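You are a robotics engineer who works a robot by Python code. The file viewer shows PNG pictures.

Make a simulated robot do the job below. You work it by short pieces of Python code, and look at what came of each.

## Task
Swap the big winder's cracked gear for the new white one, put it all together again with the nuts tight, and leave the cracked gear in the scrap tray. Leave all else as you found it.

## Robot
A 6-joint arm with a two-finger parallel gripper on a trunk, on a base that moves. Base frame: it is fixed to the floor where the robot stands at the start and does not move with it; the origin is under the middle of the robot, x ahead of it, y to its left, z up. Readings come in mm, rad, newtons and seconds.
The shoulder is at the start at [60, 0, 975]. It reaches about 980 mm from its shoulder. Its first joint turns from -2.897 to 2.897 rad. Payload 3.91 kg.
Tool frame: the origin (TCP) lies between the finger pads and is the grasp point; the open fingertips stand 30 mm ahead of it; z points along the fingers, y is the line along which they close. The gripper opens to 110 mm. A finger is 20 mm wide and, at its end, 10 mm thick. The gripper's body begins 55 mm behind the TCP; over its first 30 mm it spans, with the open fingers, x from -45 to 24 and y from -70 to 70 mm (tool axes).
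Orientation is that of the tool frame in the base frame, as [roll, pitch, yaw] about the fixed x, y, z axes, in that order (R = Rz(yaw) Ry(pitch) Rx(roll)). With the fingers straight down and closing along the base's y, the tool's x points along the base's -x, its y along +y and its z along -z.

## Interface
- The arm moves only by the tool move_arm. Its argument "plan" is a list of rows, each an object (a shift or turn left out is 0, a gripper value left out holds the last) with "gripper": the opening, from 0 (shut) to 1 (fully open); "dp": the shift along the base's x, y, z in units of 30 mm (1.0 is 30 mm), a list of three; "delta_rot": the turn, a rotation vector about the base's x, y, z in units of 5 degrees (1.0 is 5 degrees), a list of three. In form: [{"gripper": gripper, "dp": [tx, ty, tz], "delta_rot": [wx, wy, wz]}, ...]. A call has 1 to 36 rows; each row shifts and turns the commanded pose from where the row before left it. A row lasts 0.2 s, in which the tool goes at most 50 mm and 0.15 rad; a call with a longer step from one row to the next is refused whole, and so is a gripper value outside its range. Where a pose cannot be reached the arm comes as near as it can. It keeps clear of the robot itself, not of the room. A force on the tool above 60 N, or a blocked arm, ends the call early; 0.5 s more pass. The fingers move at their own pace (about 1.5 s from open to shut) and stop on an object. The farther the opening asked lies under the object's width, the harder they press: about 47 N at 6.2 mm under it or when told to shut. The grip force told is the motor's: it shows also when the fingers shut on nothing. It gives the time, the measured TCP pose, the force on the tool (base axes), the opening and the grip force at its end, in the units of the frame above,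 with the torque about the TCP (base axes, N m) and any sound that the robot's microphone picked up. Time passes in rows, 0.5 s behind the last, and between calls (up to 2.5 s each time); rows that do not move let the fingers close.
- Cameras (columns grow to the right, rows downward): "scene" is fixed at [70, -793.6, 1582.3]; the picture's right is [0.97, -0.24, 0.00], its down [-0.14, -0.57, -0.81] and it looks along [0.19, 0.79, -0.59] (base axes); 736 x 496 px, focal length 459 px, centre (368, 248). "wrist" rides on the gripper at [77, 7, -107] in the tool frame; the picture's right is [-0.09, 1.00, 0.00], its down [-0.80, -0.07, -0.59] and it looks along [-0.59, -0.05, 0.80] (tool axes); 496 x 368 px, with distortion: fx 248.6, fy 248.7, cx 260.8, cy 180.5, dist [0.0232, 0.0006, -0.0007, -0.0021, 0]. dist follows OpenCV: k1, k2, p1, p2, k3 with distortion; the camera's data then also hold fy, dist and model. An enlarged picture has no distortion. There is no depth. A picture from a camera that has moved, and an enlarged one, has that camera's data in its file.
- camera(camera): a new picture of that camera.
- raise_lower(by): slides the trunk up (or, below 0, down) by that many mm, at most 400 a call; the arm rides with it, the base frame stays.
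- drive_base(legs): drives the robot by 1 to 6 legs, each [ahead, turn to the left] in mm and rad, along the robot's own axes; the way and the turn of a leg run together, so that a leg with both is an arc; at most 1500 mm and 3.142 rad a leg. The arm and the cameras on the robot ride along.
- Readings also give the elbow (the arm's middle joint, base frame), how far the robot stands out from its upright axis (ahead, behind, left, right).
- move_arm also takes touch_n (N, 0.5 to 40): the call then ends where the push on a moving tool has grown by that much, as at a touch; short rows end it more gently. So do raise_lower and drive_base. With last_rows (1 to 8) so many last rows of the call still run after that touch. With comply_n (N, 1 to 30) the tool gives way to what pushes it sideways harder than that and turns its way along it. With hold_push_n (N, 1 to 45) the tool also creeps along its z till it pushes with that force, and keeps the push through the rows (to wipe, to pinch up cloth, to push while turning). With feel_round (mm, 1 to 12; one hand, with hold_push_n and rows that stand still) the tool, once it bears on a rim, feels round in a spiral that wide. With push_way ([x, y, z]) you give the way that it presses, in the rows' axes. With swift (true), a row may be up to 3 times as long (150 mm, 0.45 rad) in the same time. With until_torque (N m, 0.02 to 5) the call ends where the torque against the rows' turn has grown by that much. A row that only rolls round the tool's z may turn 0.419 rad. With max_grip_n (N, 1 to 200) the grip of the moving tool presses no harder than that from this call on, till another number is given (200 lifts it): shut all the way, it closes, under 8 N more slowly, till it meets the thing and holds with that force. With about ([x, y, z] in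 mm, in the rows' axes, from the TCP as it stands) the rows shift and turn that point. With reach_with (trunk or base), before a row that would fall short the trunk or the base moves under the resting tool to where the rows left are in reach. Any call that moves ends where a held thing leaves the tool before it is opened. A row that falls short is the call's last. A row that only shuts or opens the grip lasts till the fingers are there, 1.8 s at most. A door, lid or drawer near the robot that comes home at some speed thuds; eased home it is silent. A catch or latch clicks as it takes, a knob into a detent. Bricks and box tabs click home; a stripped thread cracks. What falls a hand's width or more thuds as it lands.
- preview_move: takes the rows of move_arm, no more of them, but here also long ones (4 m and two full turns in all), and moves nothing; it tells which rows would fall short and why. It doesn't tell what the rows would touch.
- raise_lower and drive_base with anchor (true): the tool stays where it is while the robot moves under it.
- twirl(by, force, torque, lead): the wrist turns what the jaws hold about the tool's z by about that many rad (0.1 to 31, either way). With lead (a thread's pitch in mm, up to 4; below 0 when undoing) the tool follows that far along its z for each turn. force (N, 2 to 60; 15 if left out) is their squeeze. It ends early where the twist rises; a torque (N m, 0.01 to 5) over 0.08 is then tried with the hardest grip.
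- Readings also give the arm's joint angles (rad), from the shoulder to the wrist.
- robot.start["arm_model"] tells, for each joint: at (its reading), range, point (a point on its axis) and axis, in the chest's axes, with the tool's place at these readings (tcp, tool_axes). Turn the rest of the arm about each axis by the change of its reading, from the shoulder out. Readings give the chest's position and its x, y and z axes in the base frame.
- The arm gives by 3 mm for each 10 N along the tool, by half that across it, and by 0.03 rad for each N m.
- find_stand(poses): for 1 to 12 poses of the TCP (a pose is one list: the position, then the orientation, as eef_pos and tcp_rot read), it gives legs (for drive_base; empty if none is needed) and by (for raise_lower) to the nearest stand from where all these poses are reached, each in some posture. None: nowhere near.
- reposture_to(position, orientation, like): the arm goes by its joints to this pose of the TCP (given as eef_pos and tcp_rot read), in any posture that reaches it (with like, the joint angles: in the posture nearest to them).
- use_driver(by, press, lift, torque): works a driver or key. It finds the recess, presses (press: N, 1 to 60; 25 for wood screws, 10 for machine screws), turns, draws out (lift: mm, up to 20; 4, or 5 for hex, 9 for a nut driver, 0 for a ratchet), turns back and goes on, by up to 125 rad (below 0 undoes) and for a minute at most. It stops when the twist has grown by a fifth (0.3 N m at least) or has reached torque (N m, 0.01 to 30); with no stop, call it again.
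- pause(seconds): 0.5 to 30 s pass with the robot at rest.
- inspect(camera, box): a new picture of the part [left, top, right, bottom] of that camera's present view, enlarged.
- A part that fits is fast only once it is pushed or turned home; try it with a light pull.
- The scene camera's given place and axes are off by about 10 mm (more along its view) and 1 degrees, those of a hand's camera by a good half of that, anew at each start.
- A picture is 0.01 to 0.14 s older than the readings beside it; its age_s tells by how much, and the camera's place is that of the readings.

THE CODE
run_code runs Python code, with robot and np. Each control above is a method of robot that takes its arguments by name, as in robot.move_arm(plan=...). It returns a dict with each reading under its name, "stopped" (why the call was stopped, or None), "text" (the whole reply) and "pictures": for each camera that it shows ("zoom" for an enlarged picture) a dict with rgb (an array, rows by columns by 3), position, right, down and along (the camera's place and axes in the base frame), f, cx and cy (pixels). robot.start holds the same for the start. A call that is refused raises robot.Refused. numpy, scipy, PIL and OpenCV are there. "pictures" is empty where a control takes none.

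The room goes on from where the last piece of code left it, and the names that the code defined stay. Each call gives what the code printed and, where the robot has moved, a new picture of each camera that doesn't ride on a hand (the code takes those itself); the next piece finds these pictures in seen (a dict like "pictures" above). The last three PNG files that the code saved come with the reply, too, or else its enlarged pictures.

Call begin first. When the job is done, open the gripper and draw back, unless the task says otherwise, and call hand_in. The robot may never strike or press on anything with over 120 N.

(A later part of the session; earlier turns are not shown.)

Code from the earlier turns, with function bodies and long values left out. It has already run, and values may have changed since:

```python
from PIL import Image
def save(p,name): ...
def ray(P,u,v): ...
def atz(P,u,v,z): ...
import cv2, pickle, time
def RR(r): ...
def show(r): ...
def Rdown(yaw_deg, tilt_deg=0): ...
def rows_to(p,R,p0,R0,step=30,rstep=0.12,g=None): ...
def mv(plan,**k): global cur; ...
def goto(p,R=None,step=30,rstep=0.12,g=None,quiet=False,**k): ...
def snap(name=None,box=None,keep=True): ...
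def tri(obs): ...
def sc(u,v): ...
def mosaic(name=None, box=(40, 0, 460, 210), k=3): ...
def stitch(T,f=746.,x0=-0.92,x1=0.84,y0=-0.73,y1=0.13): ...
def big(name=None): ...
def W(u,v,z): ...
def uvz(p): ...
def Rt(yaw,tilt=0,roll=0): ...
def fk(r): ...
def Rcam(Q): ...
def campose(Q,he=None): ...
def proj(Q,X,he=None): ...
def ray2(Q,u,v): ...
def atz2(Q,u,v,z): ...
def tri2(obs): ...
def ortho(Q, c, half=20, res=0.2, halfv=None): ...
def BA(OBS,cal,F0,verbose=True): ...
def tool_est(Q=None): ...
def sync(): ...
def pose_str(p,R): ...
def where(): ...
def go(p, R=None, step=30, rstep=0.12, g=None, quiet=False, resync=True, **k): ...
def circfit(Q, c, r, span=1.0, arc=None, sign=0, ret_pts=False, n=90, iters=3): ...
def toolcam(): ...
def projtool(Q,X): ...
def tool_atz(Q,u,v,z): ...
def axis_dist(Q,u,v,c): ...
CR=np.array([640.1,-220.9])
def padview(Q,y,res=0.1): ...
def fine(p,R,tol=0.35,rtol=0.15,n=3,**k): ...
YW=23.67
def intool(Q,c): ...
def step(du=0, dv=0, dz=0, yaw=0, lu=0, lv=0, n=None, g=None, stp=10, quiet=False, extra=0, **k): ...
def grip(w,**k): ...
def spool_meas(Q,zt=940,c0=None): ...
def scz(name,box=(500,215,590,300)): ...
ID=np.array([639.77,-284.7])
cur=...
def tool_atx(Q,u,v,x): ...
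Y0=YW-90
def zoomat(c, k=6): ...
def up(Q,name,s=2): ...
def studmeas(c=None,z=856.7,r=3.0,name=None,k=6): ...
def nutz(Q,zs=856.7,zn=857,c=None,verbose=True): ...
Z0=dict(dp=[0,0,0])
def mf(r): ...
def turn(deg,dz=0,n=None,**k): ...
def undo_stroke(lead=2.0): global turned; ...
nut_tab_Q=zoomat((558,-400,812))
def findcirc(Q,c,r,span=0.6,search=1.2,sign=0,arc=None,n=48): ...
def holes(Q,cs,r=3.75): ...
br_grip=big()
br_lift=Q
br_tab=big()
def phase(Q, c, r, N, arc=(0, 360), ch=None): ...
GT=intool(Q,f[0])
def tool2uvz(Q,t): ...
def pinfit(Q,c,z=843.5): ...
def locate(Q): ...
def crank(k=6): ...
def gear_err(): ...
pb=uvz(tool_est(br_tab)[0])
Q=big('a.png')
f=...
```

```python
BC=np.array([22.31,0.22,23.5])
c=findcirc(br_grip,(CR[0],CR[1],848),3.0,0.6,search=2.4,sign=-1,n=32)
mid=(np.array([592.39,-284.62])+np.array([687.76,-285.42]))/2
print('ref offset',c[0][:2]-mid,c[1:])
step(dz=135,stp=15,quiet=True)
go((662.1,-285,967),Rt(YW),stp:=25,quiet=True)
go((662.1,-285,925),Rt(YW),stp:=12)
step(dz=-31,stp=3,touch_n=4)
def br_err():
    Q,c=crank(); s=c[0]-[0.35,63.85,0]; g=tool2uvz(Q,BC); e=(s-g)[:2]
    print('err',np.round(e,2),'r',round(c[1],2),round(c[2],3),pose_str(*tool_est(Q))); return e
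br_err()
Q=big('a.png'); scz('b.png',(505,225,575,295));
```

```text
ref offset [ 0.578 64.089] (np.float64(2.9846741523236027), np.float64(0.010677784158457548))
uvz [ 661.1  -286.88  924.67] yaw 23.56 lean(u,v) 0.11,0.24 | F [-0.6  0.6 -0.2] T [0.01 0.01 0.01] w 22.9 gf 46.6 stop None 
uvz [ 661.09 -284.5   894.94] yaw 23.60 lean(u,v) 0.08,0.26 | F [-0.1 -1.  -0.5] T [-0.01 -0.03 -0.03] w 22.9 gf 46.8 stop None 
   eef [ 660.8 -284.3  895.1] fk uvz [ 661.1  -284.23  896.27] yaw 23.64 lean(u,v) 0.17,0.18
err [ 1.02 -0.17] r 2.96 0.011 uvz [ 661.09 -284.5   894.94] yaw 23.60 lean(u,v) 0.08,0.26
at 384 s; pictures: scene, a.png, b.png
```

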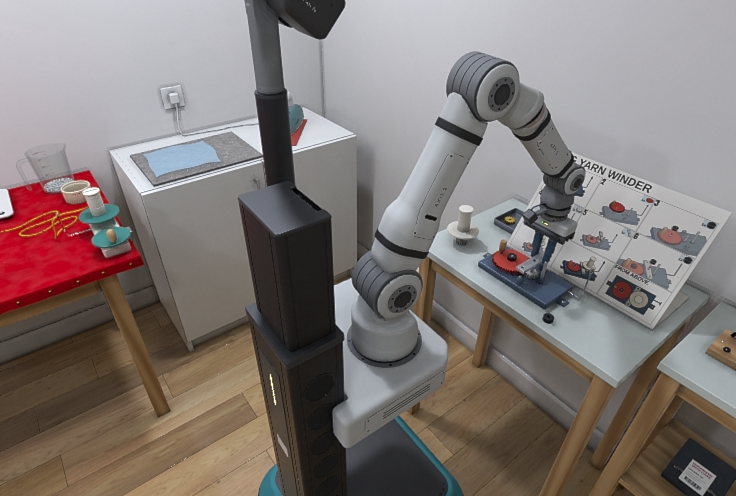

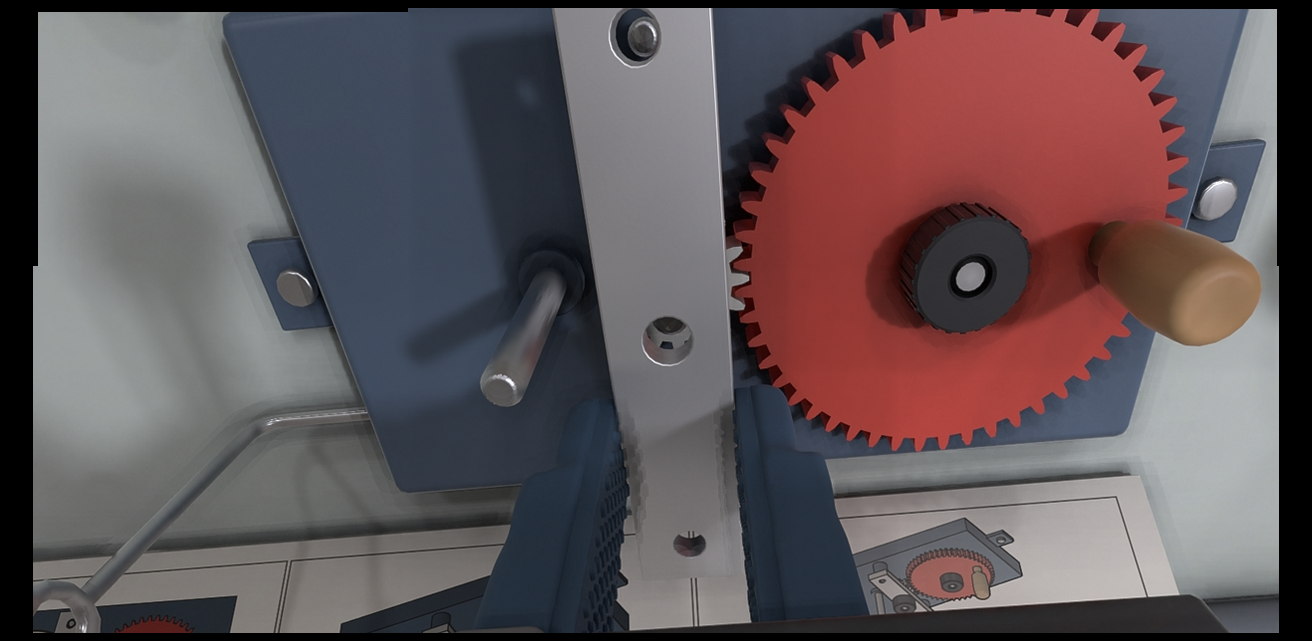

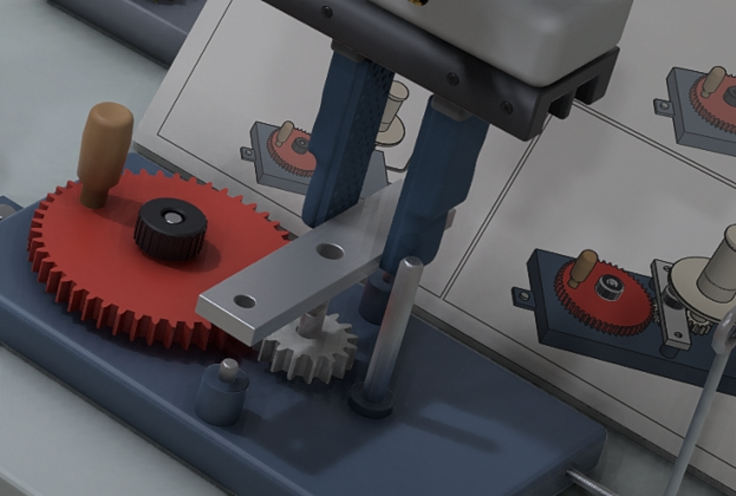

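```python
for i in range(5):
    e=br_err()
    if np.linalg.norm(e)<0.45: break
    step(e[0]*0.5,e[1]*0.5,-0.7,quiet=True,extra=1)
z=tool_est()[0][2]
r=step(dz=879-z,stp=1,touch_n=5)
br_err(); Q=big('a.png')
```

```text
err [ 1.02 -0.17] r 2.96 0.011 uvz [ 661.09 -284.5   894.94] yaw 23.60 lean(u,v) 0.08,0.26
err [0.71 0.66] r 2.96 0.01 uvz [ 661.16 -286.14  893.67] yaw 23.52 lean(u,v) 0.04,0.30
err [0.52 0.56] r 2.96 0.011 uvz [ 661.28 -285.96  892.87] yaw 23.47 lean(u,v) 0.11,0.32
err [0.26 0.59] r 2.96 0.01 uvz [ 661.49 -285.94  892.36] yaw 23.47 lean(u,v) 0.10,0.32
err [-0.45 -0.13] r 2.97 0.01 uvz [ 662.5  -285.73  892.39] yaw 23.49 lean(u,v) 0.05,0.27
uvz [ 662.08 -285.03  879.36] yaw 23.59 lean(u,v) 0.09,0.27 | F [ 0.2 -0.4 -0.3] T [-0.01 -0.02  0.01] w 22.9 gf 47.1 stop None 
   eef [ 662.6 -285.2  878.5] fk uvz [ 661.91 -284.39  879.81] yaw 23.64 lean(u,v) -0.00,0.20
err [0.02 0.24] r 2.96 0.01 uvz [ 662.08 -285.03  879.36] yaw 23.59 lean(u,v) 0.09,0.27
at 390 s; pictures: scene, a.png
```

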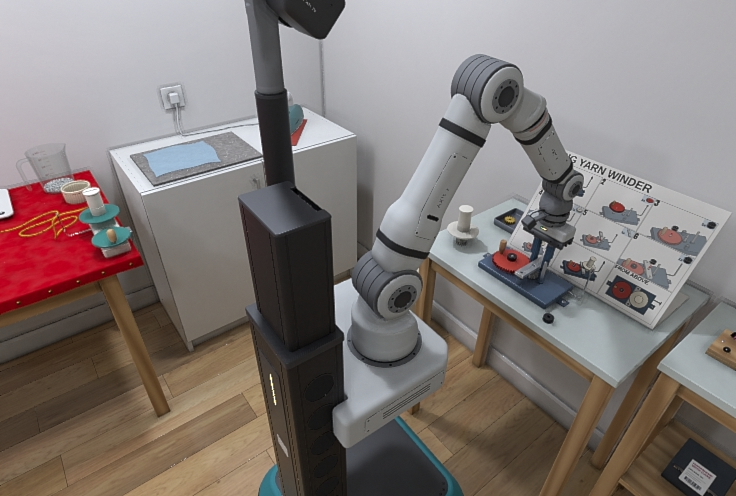

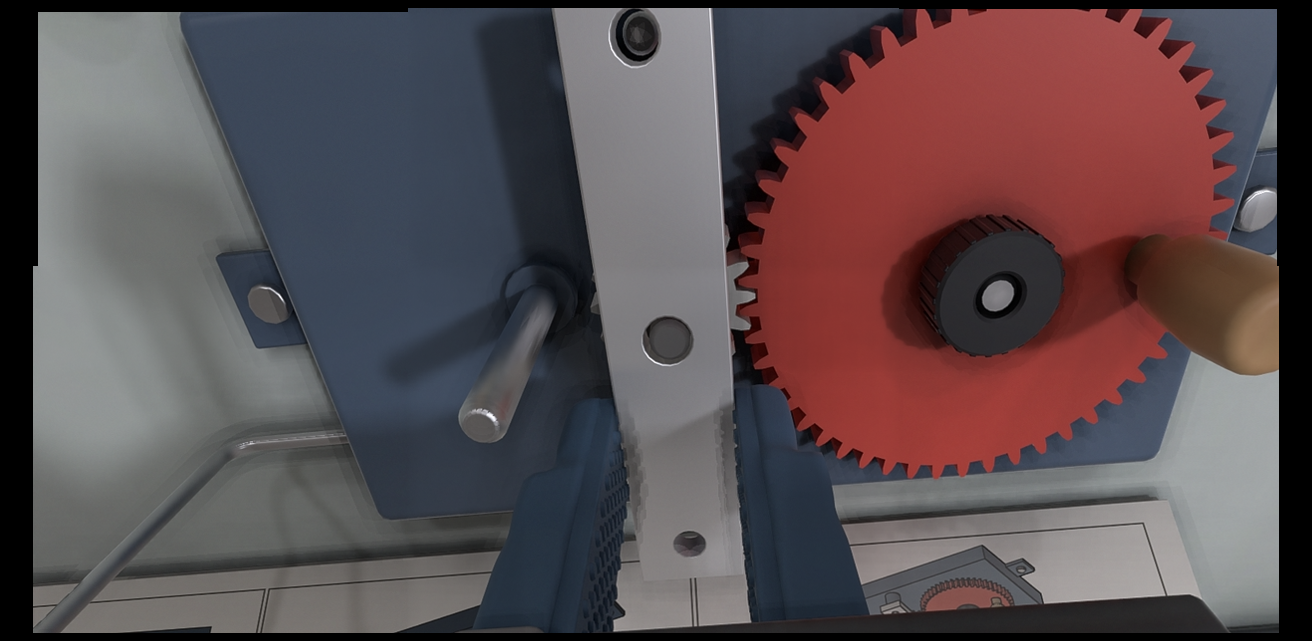

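```python
r=step(dz=-15,stp=1,touch_n=5)
Q=big('a.png'); scz('b.png',(505,225,575,295));
```

```text
uvz [ 662.81 -285.56  868.2 ] yaw 23.62 lean(u,v) -0.17,0.20 | F [ 0.1 -0.5  1.5] T [-0.03 -0.01 -0.02] w 22.9 gf 46.9 stop stopped in row 15: the force on the tool changed by as much as was asked; the commanded pose now lies on the row's line, as far along as the tool got 
   eef [ 662.7 -285.6  869.1] fk uvz [ 662.22 -283.76  868.76] yaw 23.60 lean(u,v) -0.18,0.14
at 393 s; pictures: scene, a.png, b.png
```

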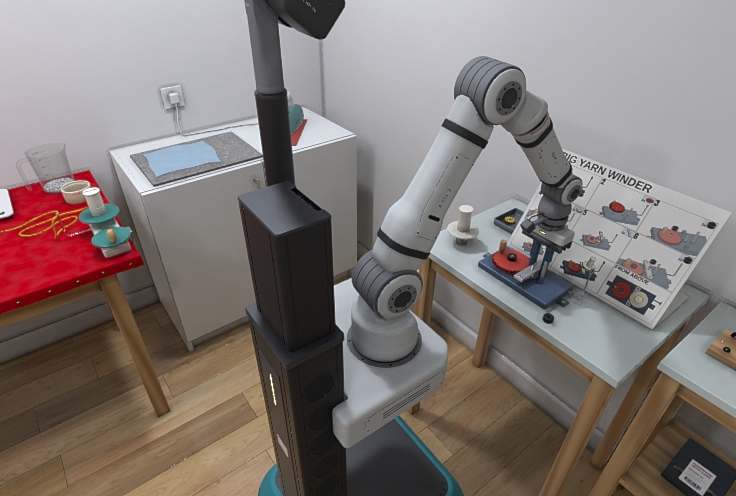

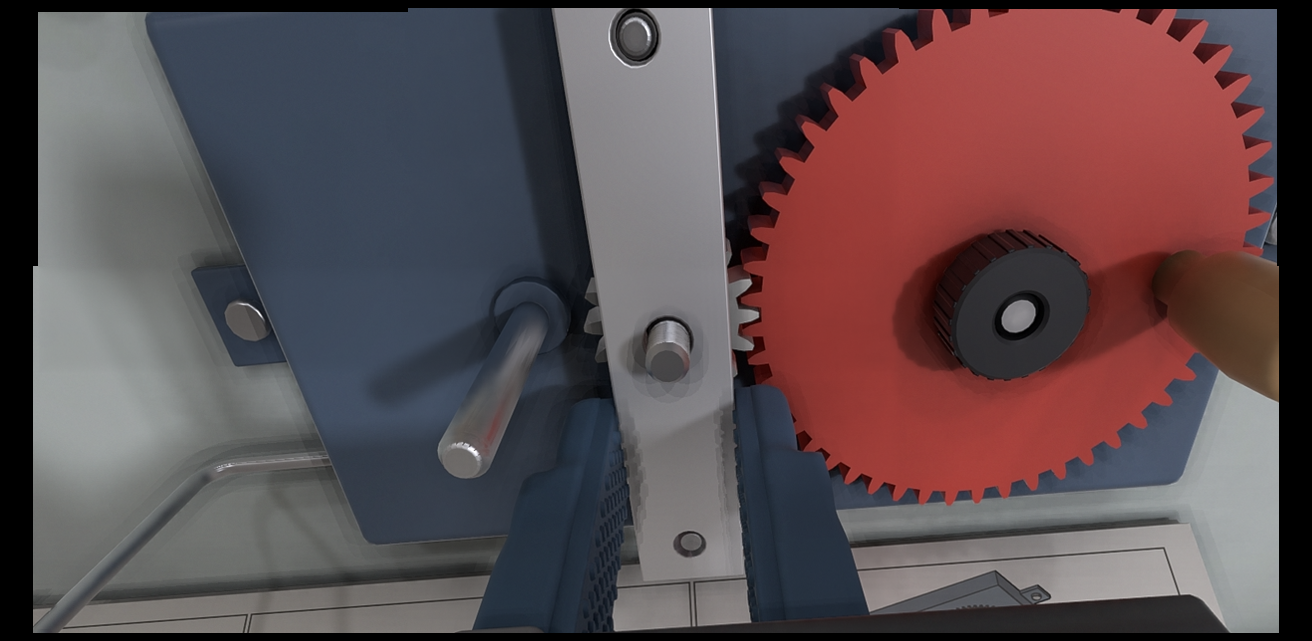

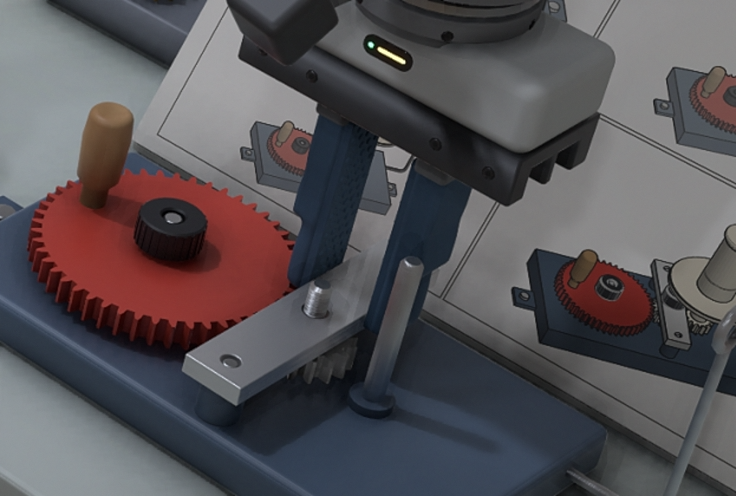

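```python
grip(33)
step(dz=70,stp=8,quiet=True)
pn=uvz(tool_est(nut_tab_Q)[0]); print(pn)
go((pn[0],pn[1],938),Rt(YW),stp:=25,quiet=True)
go((pn[0],pn[1],850),Rt(YW),stp:=15)
def nutfit(c,name=None,search=1.8):
    Q=zoomat(c,6)
    f=findcirc(Q,c,12.0,0.6,search=search,sign=1,n=60); 
    print('nut',np.round(f[0],2),round(f[1],2),round(f[2],3),'tool',np.round(intool(Q,f[0]),2))
    if name:
        im=cv2.resize(np.clip(Q['rgb']*1.6,0,255).astype(np.uint8),None,fx=2,fy=2,interpolation=cv2.INTER_CUBIC)
        a=np.linspace(0,2*np.pi,60)
        for rr in (f[1],4.25):
            for p in proj(Q,np.array([W(f[0][0]+rr*np.cos(t),f[0][1]+rr*np.sin(t),f[0][2]) for t in a])): cv2.circle(im,tuple(np.round(p*2+0.5).astype(int)),1,(255,0,0),-1)
        Image.fromarray(im).save(name)
    return Q,f
Q,f=nutfit((pn[0],pn[1],812),'a.png')
```

```text
uvz [ 661.27 -285.29  867.73] yaw 23.53 lean(u,v) 0.11,-0.14 | F [ 0.5 -1.1  0.1] T [ 0.03 -0.03  0.  ] w 32.6 gf 0.1 stop None 
[ 559.228 -399.627  833.745]
uvz [ 557.93 -398.52  850.2 ] yaw 23.72 lean(u,v) 0.25,0.02 | F [0.1 0.2 0.8] T [ 0.   -0.04  0.  ] w 32.6 gf 0.0 stop None 
nut [ 560.28 -400.68  812.  ] 11.94 0.176 tool [-2.19 -2.17 38.21]
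at 400 s; pictures: scene, a.png
```

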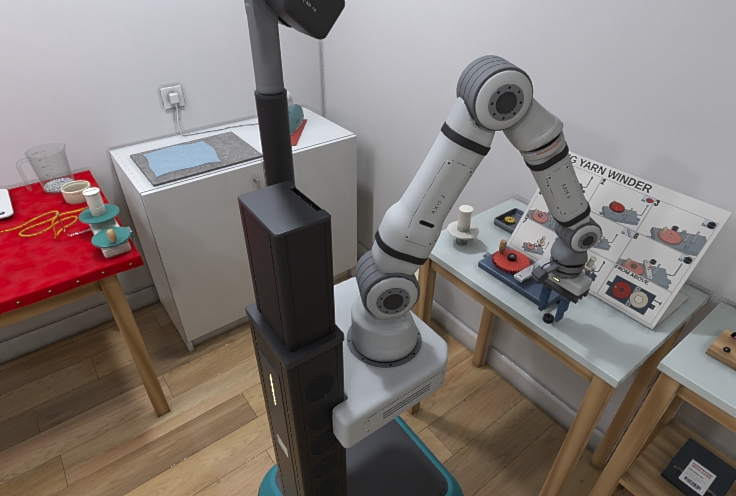

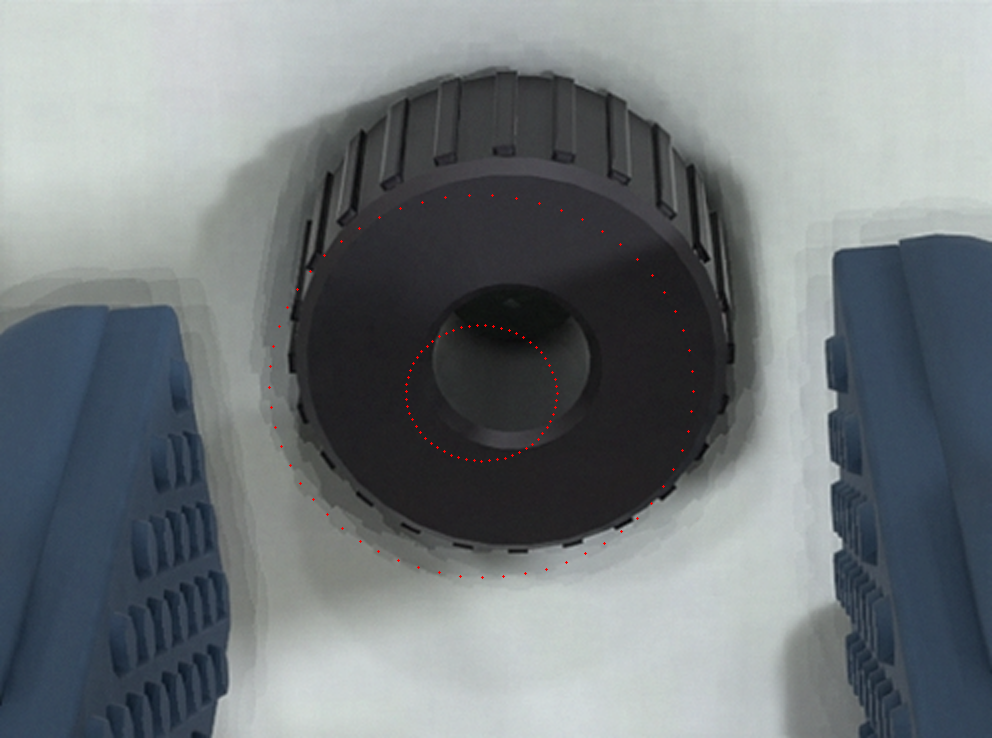

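```python
c=atz2(Q,512/2-0.25,365.5/2-0.25,812.6); f=circfit(Q,c,5.0,0.3); print(c,f,intool(Q,c))
t=intool(Q,c); e=uvz(tool_est(Q)[1]@np.array([t[0],t[1],0])); print(e)
step(e[0],e[1]*0.7,-16.5,lu=-0.15,stp=2,touch_n=4)
Q=zoomat(c); up(dict(rgb=np.clip(Q['rgb']*1.8,0,255).astype(np.uint8)),'a.png')
```

```text
[ 558.382 -398.736  812.6  ] (array([ 558.49 , -398.817,  812.6  ]), np.float64(5.087051045061872), np.float64(0.01885792982676371)) [-0.289 -0.231 37.605]
[ 0.288 -0.233  0.001]
uvz [ 557.4  -399.41  833.77] yaw 23.64 lean(u,v) 0.15,-0.01 | F [ 0.   0.1 -0.1] T [-0.01 -0.02  0.02] w 32.6 gf 0.1 stop None 
   eef [ 557.7 -399.7  833.1] fk uvz [ 557.21 -398.24  834.28] yaw 23.64 lean(u,v) 0.12,0.04
at 402 s; pictures: scene, a.png
```

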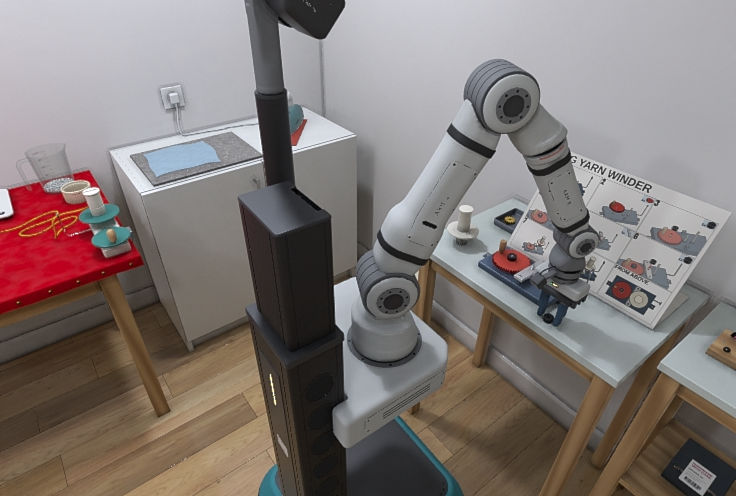

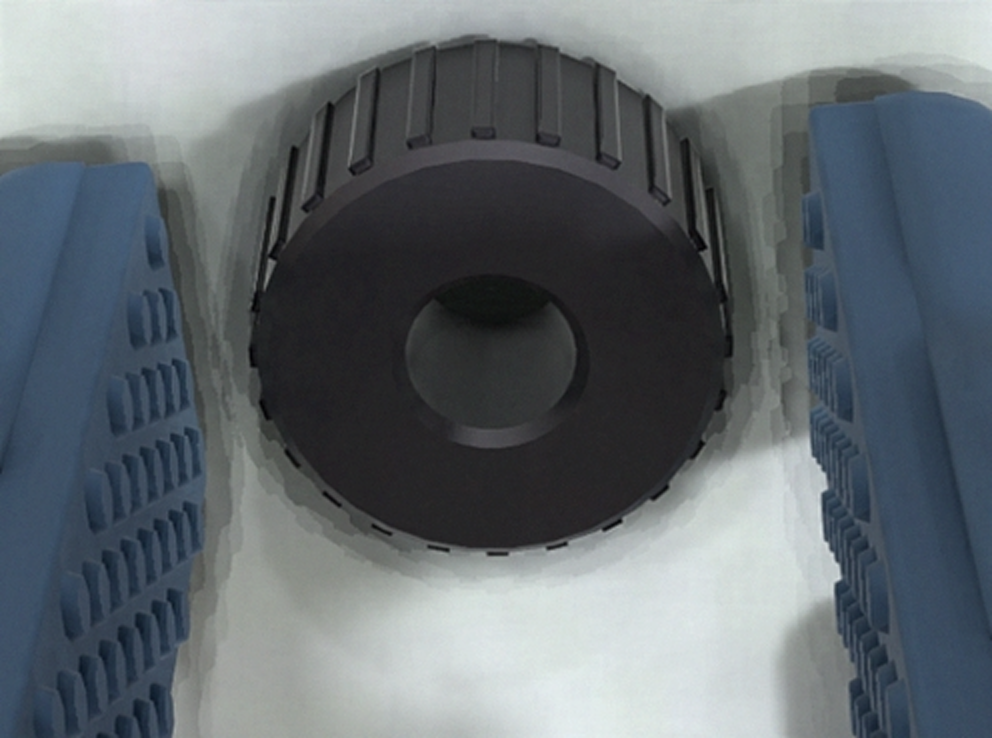

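```python
c=atz2(Q,492/2-0.25,361/2-0.25,812.6); f=circfit(Q,c,5.05,0.3); print(f,intool(Q,f[0]))
grip(0,max_grip_n=30)
Q=zoomat(c); f=findcirc(Q,f[0],5.05,0.3,search=0.8); NT=intool(Q,f[0]); print(f,NT)
step(dz=100,stp=10,quiet=True)
YN=Y0+45
go((ID[0],ID[1]-0.3,935),Rt(YN),stp:=20,quiet=True)
go((ID[0],ID[1]-0.3,915),Rt(YN),stp:=10)
step(dz=-20,stp=3,touch_n=4)
def nut_err():
    Q,c=crank(); s=c[0]-[0.4,63.8,0]; g=tool2uvz(Q,NT+[0,0,12]); e=(s-g)[:2]
    print('err',np.round(e,2),'r',round(c[1],2),round(c[2],3),pose_str(*tool_est(Q))); return e
nut_err(); Q=big('a.png'); scz('b.png',(505,225,575,295));
f=findcirc(Q,tool2uvz(Q,NT),5.05,0.3,search=0.4); print(f,intool(Q,f[0]))
```

```text
(array([ 557.511, -399.271,  812.6  ]), np.float64(5.067742659579247), np.float64(0.021272968280413806)) [-0.058  0.142 21.167]
uvz [ 557.42 -399.44  833.78] yaw 23.78 lean(u,v) -0.01,-0.23 | F [-0.9 -0.   0.4] T [ 0.01 -0.01  0.02] w 22.3 gf 27.1 stop None 
(array([ 557.129, -399.333,  812.6  ]), np.float64(5.059320133359731), np.float64(0.019242757021869394)) [ 0.285  0.188 21.178]
uvz [ 641.04 -286.29  914.76] yaw -21.39 lean(u,v) 0.22,-0.01 | F [ 0.4 -0.6  0.1] T [-0.03 -0.03 -0.03] w 22.3 gf 27.3 stop None 
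uvz [ 640.41 -286.56  893.98] yaw -21.37 lean(u,v) 0.23,-0.02 | F [ 0.4  0.6 -0.9] T [ 0.01 -0.    0.  ] w 22.3 gf 27.3 stop None 
   eef [ 641.1 -287.9  895.3] fk uvz [ 640.37 -286.34  895.73] yaw -21.33 lean(u,v) 0.18,-0.11
err [-0.75  1.87] r 2.95 0.01 uvz [ 640.41 -286.56  893.98] yaw -21.37 lean(u,v) 0.23,-0.02
(array([ 640.465, -286.309,  872.803]), np.float64(5.036116101230505), np.float64(0.045694434141528184)) [ 0.199  0.162 21.179]
at 411 s; pictures: scene, a.png, b.png
```

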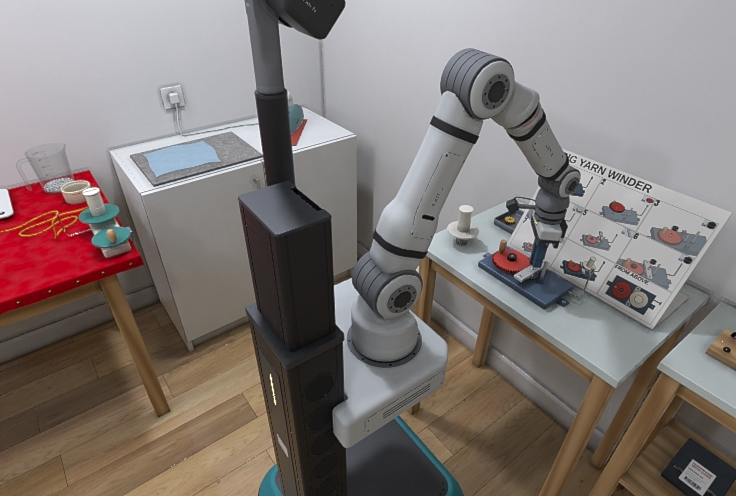

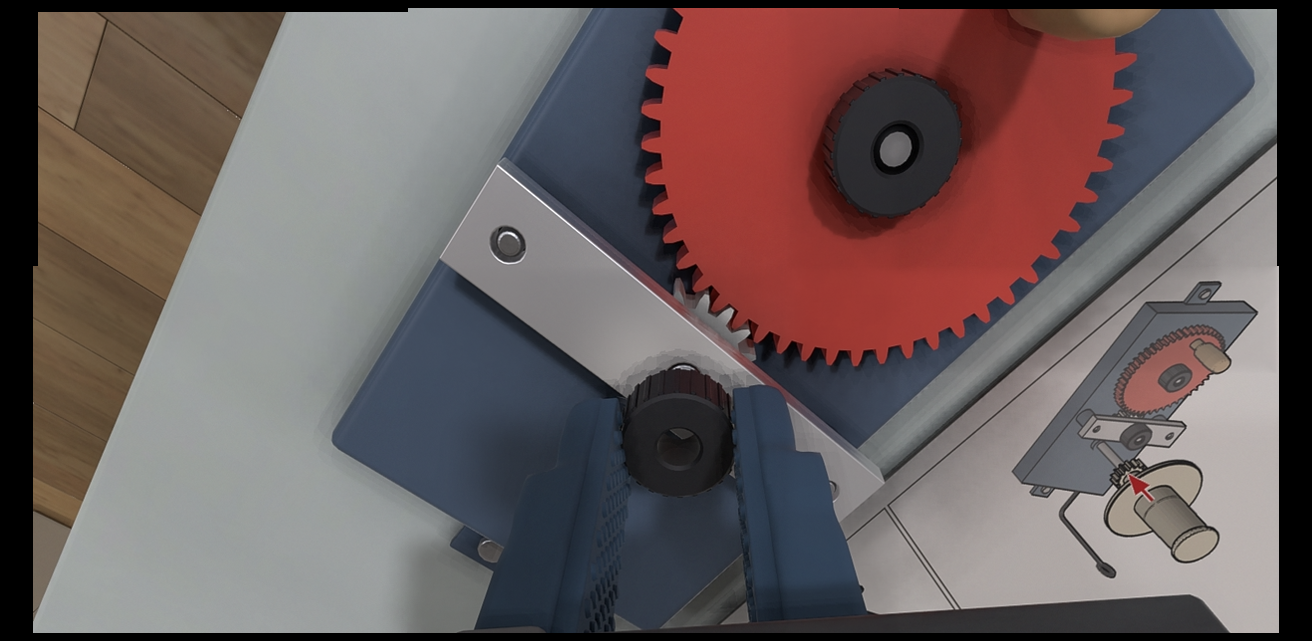

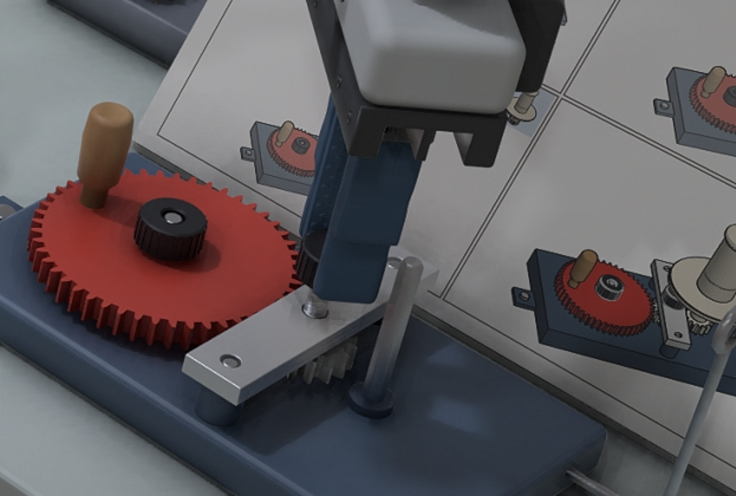

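```python
for i in range(7):
    e=nut_err()
    if np.linalg.norm(e)<0.45: break
    step(e[0]*0.5,e[1]*0.5,-0.2,lu=-0.05,quiet=True,extra=1)
r=step(dz=-17,stp=1,touch_n=4)
nut_err(); Q=zoomat((ID[0],ID[1],860)); up(dict(rgb=np.clip(Q['rgb']*1.5,0,255).astype(np.uint8)),'a.png'); scz('b.png',(505,225,575,295));
```

```text
err [-0.75  1.87] r 2.95 0.01 uvz [ 640.41 -286.56  893.98] yaw -21.37 lean(u,v) 0.23,-0.02
err [ 0.17 -0.14] r 2.95 0.01 uvz [ 640.05 -284.73  893.78] yaw -21.43 lean(u,v) -0.23,0.18
uvz [ 639.75 -285.44  883.55] yaw -21.36 lean(u,v) -0.23,0.21 | F [-0.3 -0.2  0. ] T [-0.05 -0.01  0.03] w 22.3 gf 27.7 stop stopped in row 13: the force on the tool changed by as much as was asked; the commanded pose now lies on the row's line, as far along as the tool got 
   eef [ 640.7 -285.7  883.6] fk uvz [ 639.83 -284.62  884.57] yaw -21.31 lean(u,v) -0.18,0.14
err [ 0.02 -0.05] r 2.96 0.01 uvz [ 639.75 -285.44  883.55] yaw -21.36 lean(u,v) -0.23,0.21
at 414 s; pictures: scene, a.png, b.png
```

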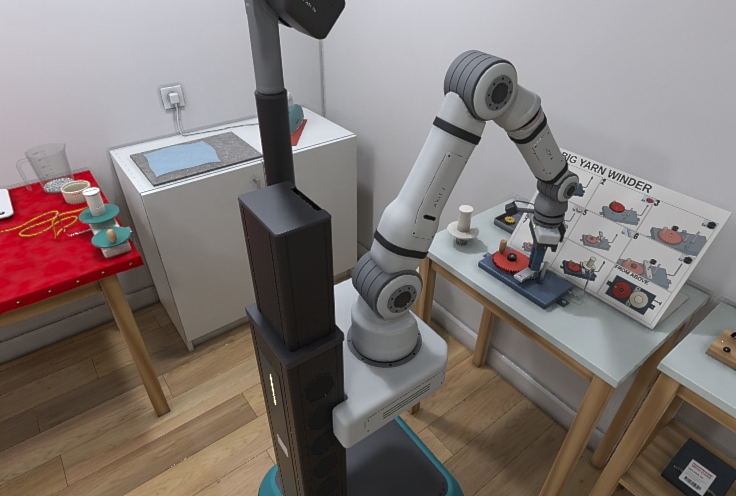

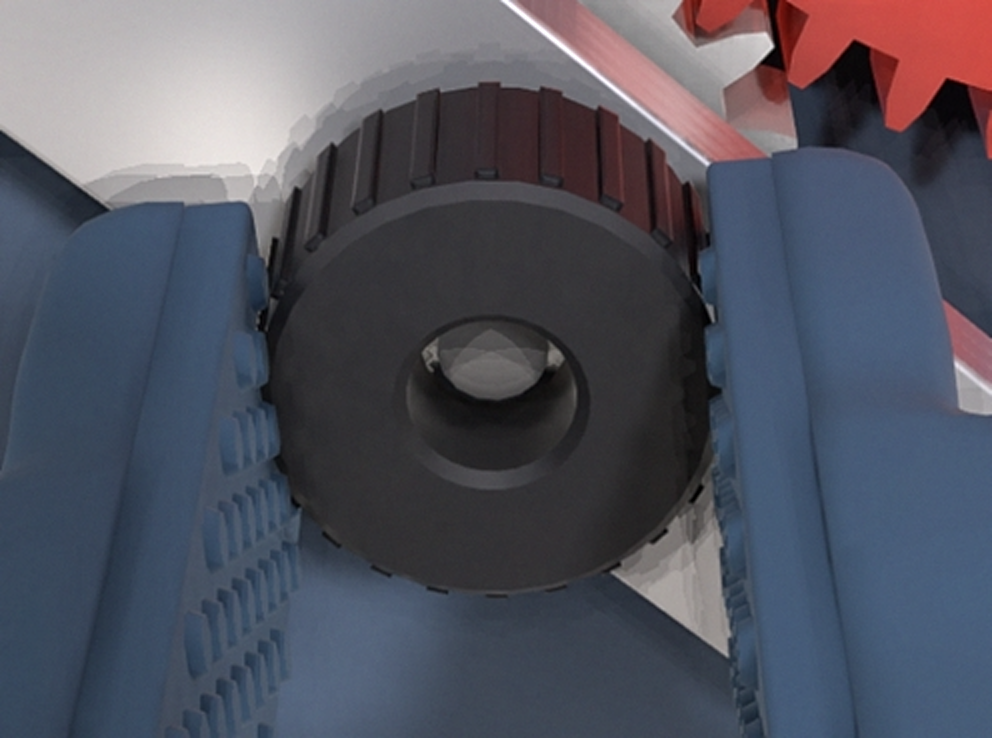

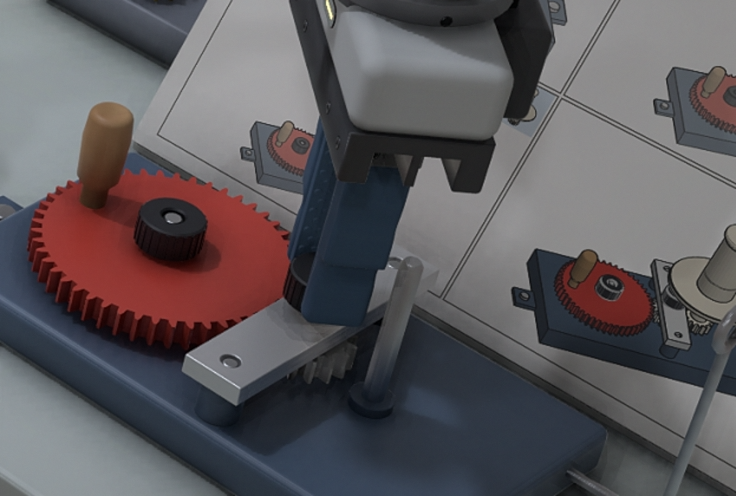

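```python
done=0
def do_stroke(first=False,tug=False,lead=1.25,push=1.2,tq=0.10):
    global done
    if not first:
        r=turn(90)
        if r['stopped'] or np.linalg.norm(mf(r))>2.5: print('!!',r['stopped'],mf(r)); return 'err'
        mv([dict(gripper=0)],max_grip_n=30)
    r=mv([dict(dp=[0,0,-push/30])]+[Z0]*3); f0=mf(r); w=r['grip_width']; q0=r['joint angles'][6]
    r=turn(-90,-lead/4,n=6,until_torque=tq); f1=mf(r); T=r['wrist_torque']; dq=np.degrees(r['joint angles'][6]-q0); done+=dq
    st=r['stopped']
    if st: print(round(done),'stopped',st,T,f1); return 'stop'
    f2=None
    if tug:
        r=mv([dict(dp=[0,0,(push+2.2)/2/30])]*2+[Z0]*3); f2=mf(r)
        mv([dict(dp=[0,0,-2.2/30])]+[Z0])
    else: mv([dict(dp=[0,0,push/30])])
    print(round(done),'w',w,'F',f0,f1,f2,'T',T[2],'z',round(fk(cur)[0][2],1))
    mv([dict(gripper=31/110)])
    return 'ok'
s=do_stroke(first=True,tug=True)
for i in range(3):
    if s!='ok': break
    s=do_stroke(tug=True)
where(); Q=zoomat((ID[0],ID[1],860)); up(dict(rgb=np.clip(Q['rgb']*1.5,0,255).astype(np.uint8)),'a.png')
```

```text
90 w 22.3 F [-0.35 -0.18  3.01] [-3.09  0.63  3.01] [-2.84  0.34 -4.31] T 0.05 z 884.3
179 w 23.2 F [-0.06  3.48  2.43] [-3.58  1.23  3.12] [-2.85 -1.66 -2.78] T 0.03 z 884.2
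269 w 22.3 F [2.45 1.96 0.38] [-3.63 -2.02  3.24] [-2.33 -1.47 -3.35] T 0.05 z 882.4
359 w 23.3 F [-1.   -0.33 -0.33] [-4.14 -2.14  0.78] [-3.24 -1.97 -6.81] T 0.02 z 881.9
uvz [ 640.26 -283.46  882.51] yaw -111.55 lean(u,v) -0.04,-0.01 | F [-0.2  0.5  0. ] T [ 0.04 -0.01 -0.01] w 31.0 gf 0.1 stop None
at 444 s; pictures: scene, a.png
```

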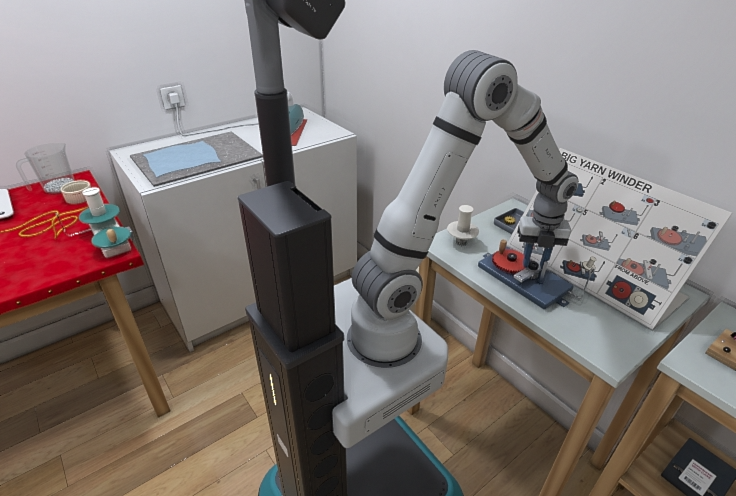

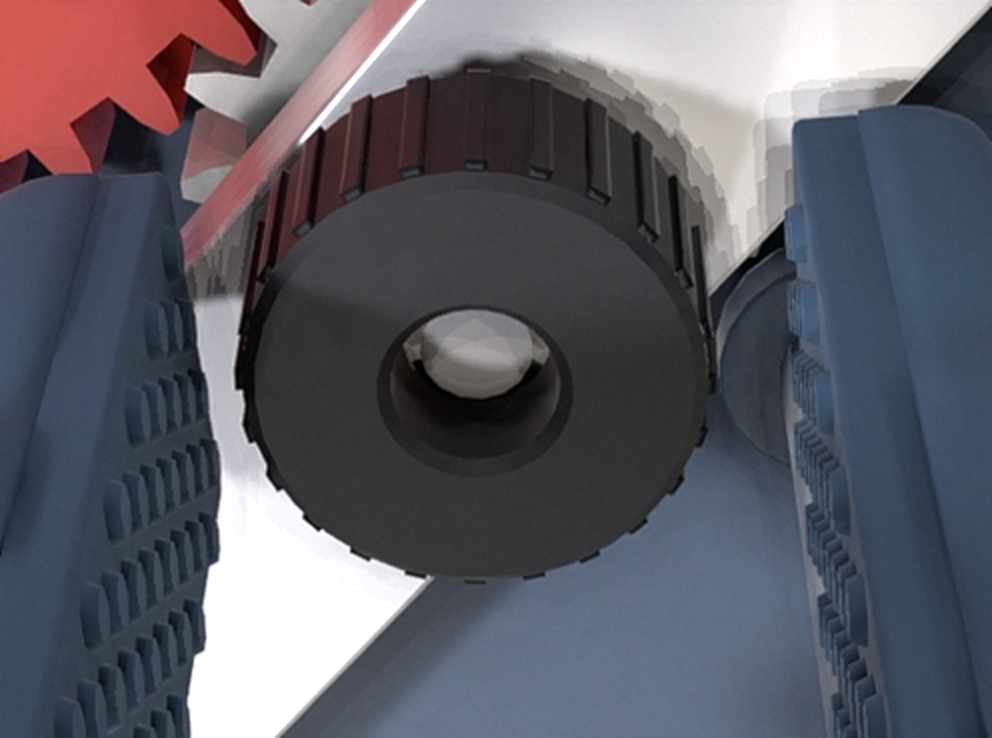

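```python
for i in range(14):
    s=do_stroke(push=0.6)
    if s!='ok': break
where(); Q=zoomat((ID[0],ID[1],857)); up(dict(rgb=np.clip(Q['rgb']*1.5,0,255).astype(np.uint8)),'a.png'); scz('b.png',(505,225,575,295));
```

```text
449 w 22.3 F [-0.22 -0.69  0.79] [-4.11 -1.71  3.76] None T 0.02 z 882.0
539 w 23.0 F [-0.51 -0.18  0.47] [-4.38 -1.02  0.92] None T 0.05 z 880.9
629 w 22.2 F [-0.61 -0.18  1.23] [-4.24 -2.18  3.7 ] None T 0.0 z 881.1
719 w 23.0 F [0.27 0.11 0.77] [-3.81 -1.89  3.51] None T 0.05 z 879.9
809 w 22.3 F [-0.15 -0.26  0.77] [-4.08 -1.82  3.22] None T 0.0 z 879.4
899 w 23.3 F [-0.18  3.27  0.23] [-3.38  1.31  0.7 ] None T -0.01 z 878.9
990 w 22.3 F [-0.41 -0.04  0.7 ] [-3.48 -2.22  3.6 ] None T -0.04 z 878.5
1079 w 23.1 F [ 2.25 -1.16  0.27] [-3.42 -1.52  3.37] None T -0.03 z 877.7
1169 w 22.2 F [0.17 3.16 0.54] [-3.36 -1.91  0.9 ] None T -0.02 z 876.7
1259 w 23.1 F [-0.09 -0.48  0.1 ] [-3.34 -1.96  3.39] None T 0.07 z 876.2
1350 w 22.3 F [0.16 3.83 1.05] [-4.22 -1.69  3.48] None T 0.01 z 875.7
1418 stopped stopped in row 6: the torque grew by the amount asked; the commanded pose is now the measured one [0.04, -0.07, 0.02] [-0.4 -1.1  1.1]
uvz [ 639.93 -285.75  874.76] yaw -89.51 lean(u,v) -0.06,-0.05 | F [-0.8 -0.8  1.1] T [ 0.01 -0.08  0.02] w 23.0 gf 28.1 stop stopped in row 6: the torque grew by the amount asked; the commanded pose is now the measured one
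at 523 s; pictures: scene, a.png, b.png
```

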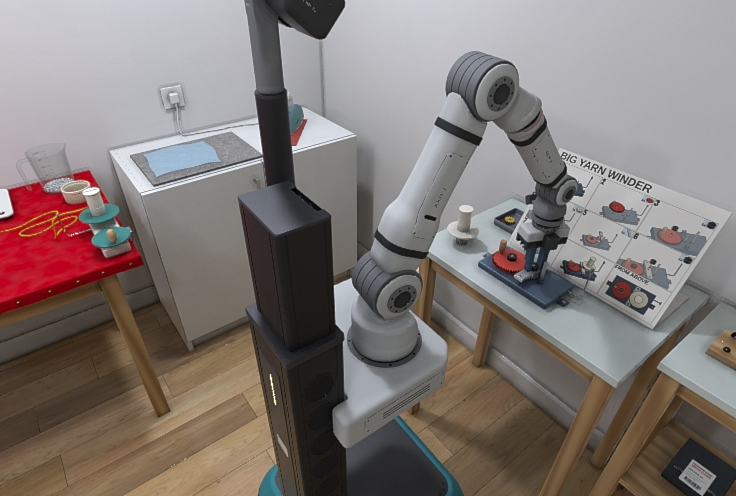

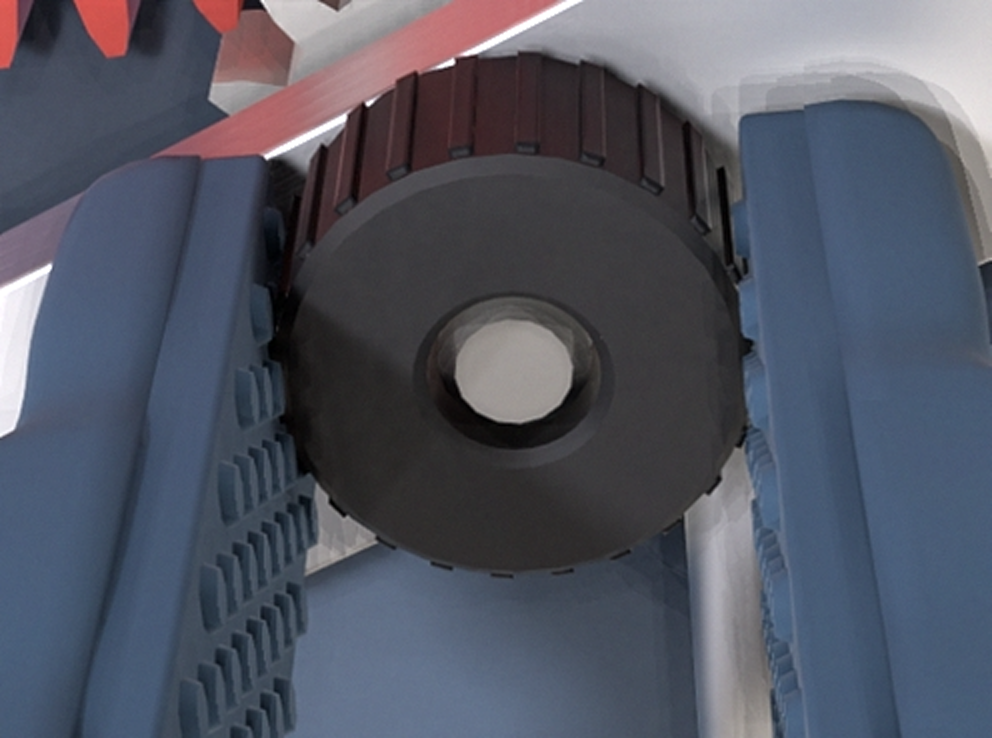

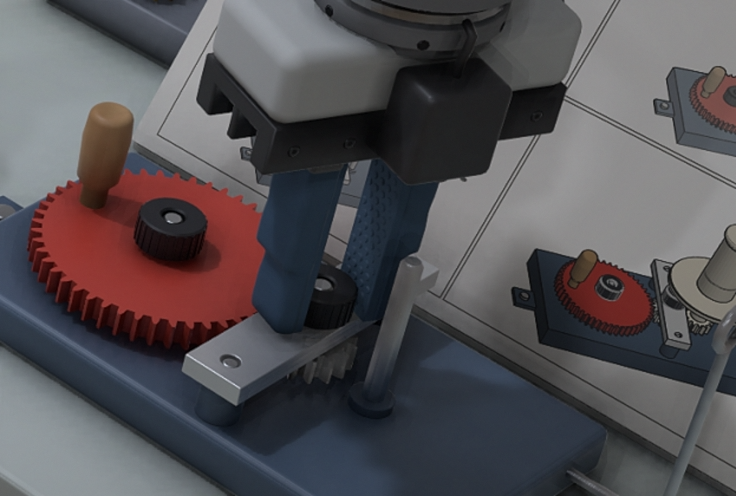

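```python
grip(31)
step(dz=3.2,n=2,quiet=True)
turn(62); where()
e,Q=studmeas()
if np.linalg.norm(e[:2])>0.6: step(e[0]*0.6,e[1]*0.6,extra=1,quiet=True); e,Q=studmeas()
grip(0,max_grip_n=45)
q0=cur['joint angles'][6]
for i in range(20):
    r=step(yaw=-3,quiet=True,extra=1); 
    print(round(done+np.degrees(r['joint angles'][6]-q0),1),r['wrist_torque'],r['contact_force'],r['grip_width'],[l for l in r['text'].split('\n') if 'sound' in l or 'heard' in l])
    if r['wrist_torque'][2]>0.27 or r['stopped']: break
where(); Q=zoomat((ID[0],ID[1],857)); up(dict(rgb=np.clip(Q['rgb']*1.5,0,255).astype(np.uint8)),'a.png')
```

```text
uvz [ 640.01 -285.79  874.56] yaw -89.51 lean(u,v) -0.07,-0.04 | F [-0.3  0.1  0.2] T [ 0.    0.   -0.02] w 31.0 gf 0.0 stop None 
uvz [ 639.5  -285.77  877.6 ] yaw -27.80 lean(u,v) 0.17,-0.09 | F [-0.  -1.  -0.7] T [-0.01 -0.02 -0.01] w 31.0 gf 0.0 stop None 
stud [ 640.11 -284.8   856.7 ] r 2.97 0.012 tool [ 0.45  1.05 20.9 ] move by [0.55 1.01]
stud [ 640.1 -284.8  856.7] r 2.96 0.011 tool [ 0.5   1.02 20.9 ] move by [0.49 1.03]
uvz [ 640.44 -285.41  876.46] yaw -27.91 lean(u,v) 0.25,0.07 | F [ 1.8  1.4 -0.2] T [ 0.05 -0.07 -0.03] w 22.7 gf 46.7 stop None 
1420.6 [0.0, -0.04, 0.15] [2.9, -0.6, 0.3] 22.6 []
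1423.7 [-0.02, 0.01, 0.11] [3.2, 1.2, -0.3] 22.6 []
1426.8 [-0.02, -0.03, 0.1] [3.2, -1.4, 0.1] 22.6 []
1429.6 [-0.05, -0.04, 0.15] [3.3, -0.8, -0.5] 22.6 []
1432.7 [0.07, 0.01, 0.05] [-0.8, 1.3, -0.2] 22.3 []
1435.4 [0.01, -0.03, 0.11] [-0.8, -1.8, -1.0] 22.0 []
1438.3 [-0.03, 0.06, 0.1] [-1.8, -1.0, -0.4] 21.9 []
1441.0 [-0.02, 0.02, 0.17] [-1.8, -0.9, -2.9] 21.9 []
1444.8 [-0.02, -0.11, 0.03] [-1.3, -0.9, -3.6] 21.9 []
1447.7 [0.02, -0.05, 0.17] [-2.6, -0.4, -3.4] 21.9 []
1450.6 [-0.08, 0.07, 0.16] [-2.0, -0.7, -3.0] 21.9 []
1453.8 [-0.05, 0.09, 0.2] [-1.3, -1.3, -2.5] 21.9 []
1456.6 [0.08, -0.03, 0.12] [-2.2, -1.5, 0.2] 21.9 []
1459.5 [0.03, 0.05, 0.21] [-0.7, -2.0, -0.8] 21.9 []
1463.0 [-0.03, 0.02, 0.29] [-2.5, -4.3, 0.6] 21.9 []
uvz [ 640.03 -284.78  876.63] yaw -72.30 lean(u,v) -0.27,-0.07 | F [-4.  -2.9  0.6] T [-0.02  0.03  0.29] w 21.9 gf 46.4 stop None
at 537 s; pictures: scene, a.png
```

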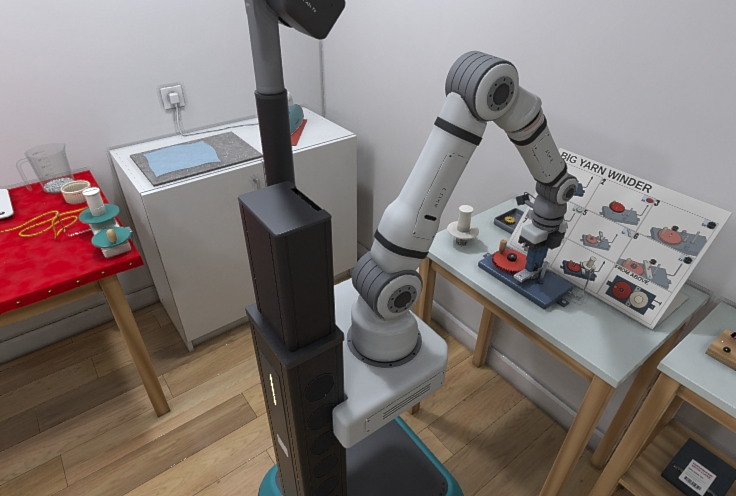

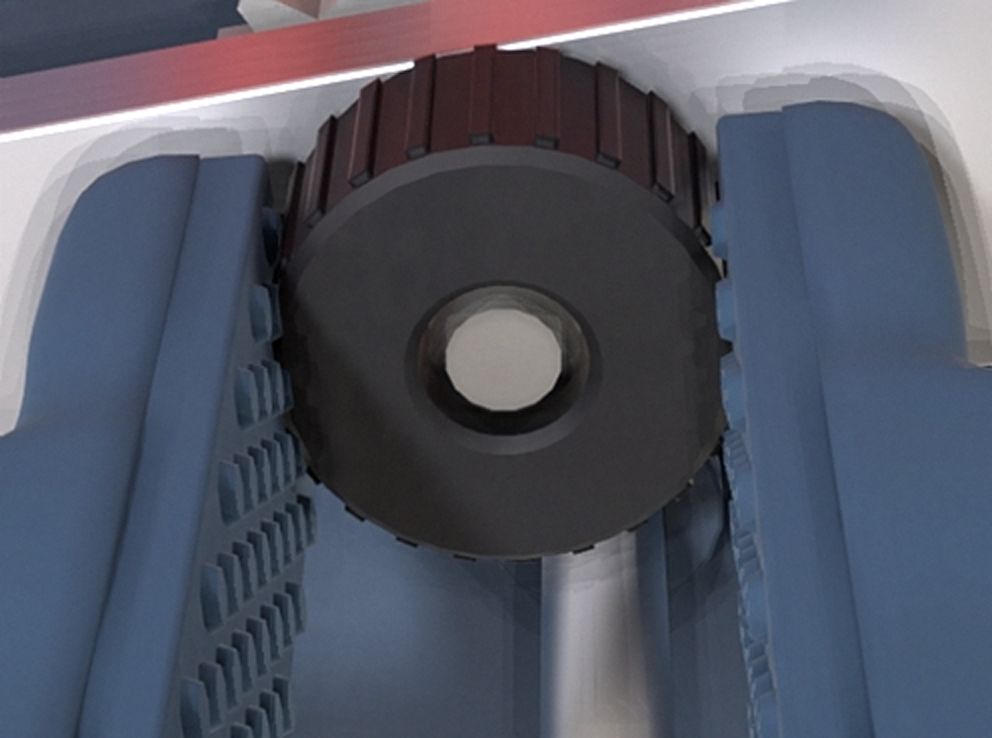

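```python
for i in range(6):
    r=step(yaw=-1.5,quiet=True,extra=2); 
    print(round(done+np.degrees(r['joint angles'][6]-q0),1),r['wrist_torque'],r['contact_force'],r['grip_width'],[l for l in r['text'].split('\n') if 'sound' in l or 'heard' in l])
    if r['wrist_torque'][2]>0.36 or r['stopped']: break
Q=zoomat((ID[0],ID[1],857)); up(dict(rgb=np.clip(Q['rgb']*1.5,0,255).astype(np.uint8)),'a.png')
grip(32)
Q=zoomat((ID[0],ID[1],857)); up(dict(rgb=np.clip(Q['rgb']*1.5,0,255).astype(np.uint8)),'b.png')
```

```text
1464.3 [0.01, -0.04, 0.21] [-2.7, -3.0, -1.6] 21.9 []
1465.7 [-0.04, -0.03, 0.28] [-2.9, -2.7, 0.0] 21.9 []
1467.3 [-0.03, -0.02, 0.21] [-1.6, -0.4, -4.3] 21.9 []
1468.5 [0.0, 0.05, 0.18] [-1.6, -0.6, -4.0] 21.9 []
1470.1 [0.02, 0.01, 0.18] [-2.1, -0.5, -4.3] 21.9 []
1471.6 [-0.02, -0.01, 0.26] [-2.3, -0.9, -3.7] 21.9 []
uvz [ 640.69 -284.71  874.96] yaw -81.84 lean(u,v) -0.26,-0.05 | F [ 0.4 -0.3 -0.1] T [ 0.01 -0.05 -0.01] w 31.9 gf 0.1 stop None
at 544 s; pictures: scene, a.png, b.png
```

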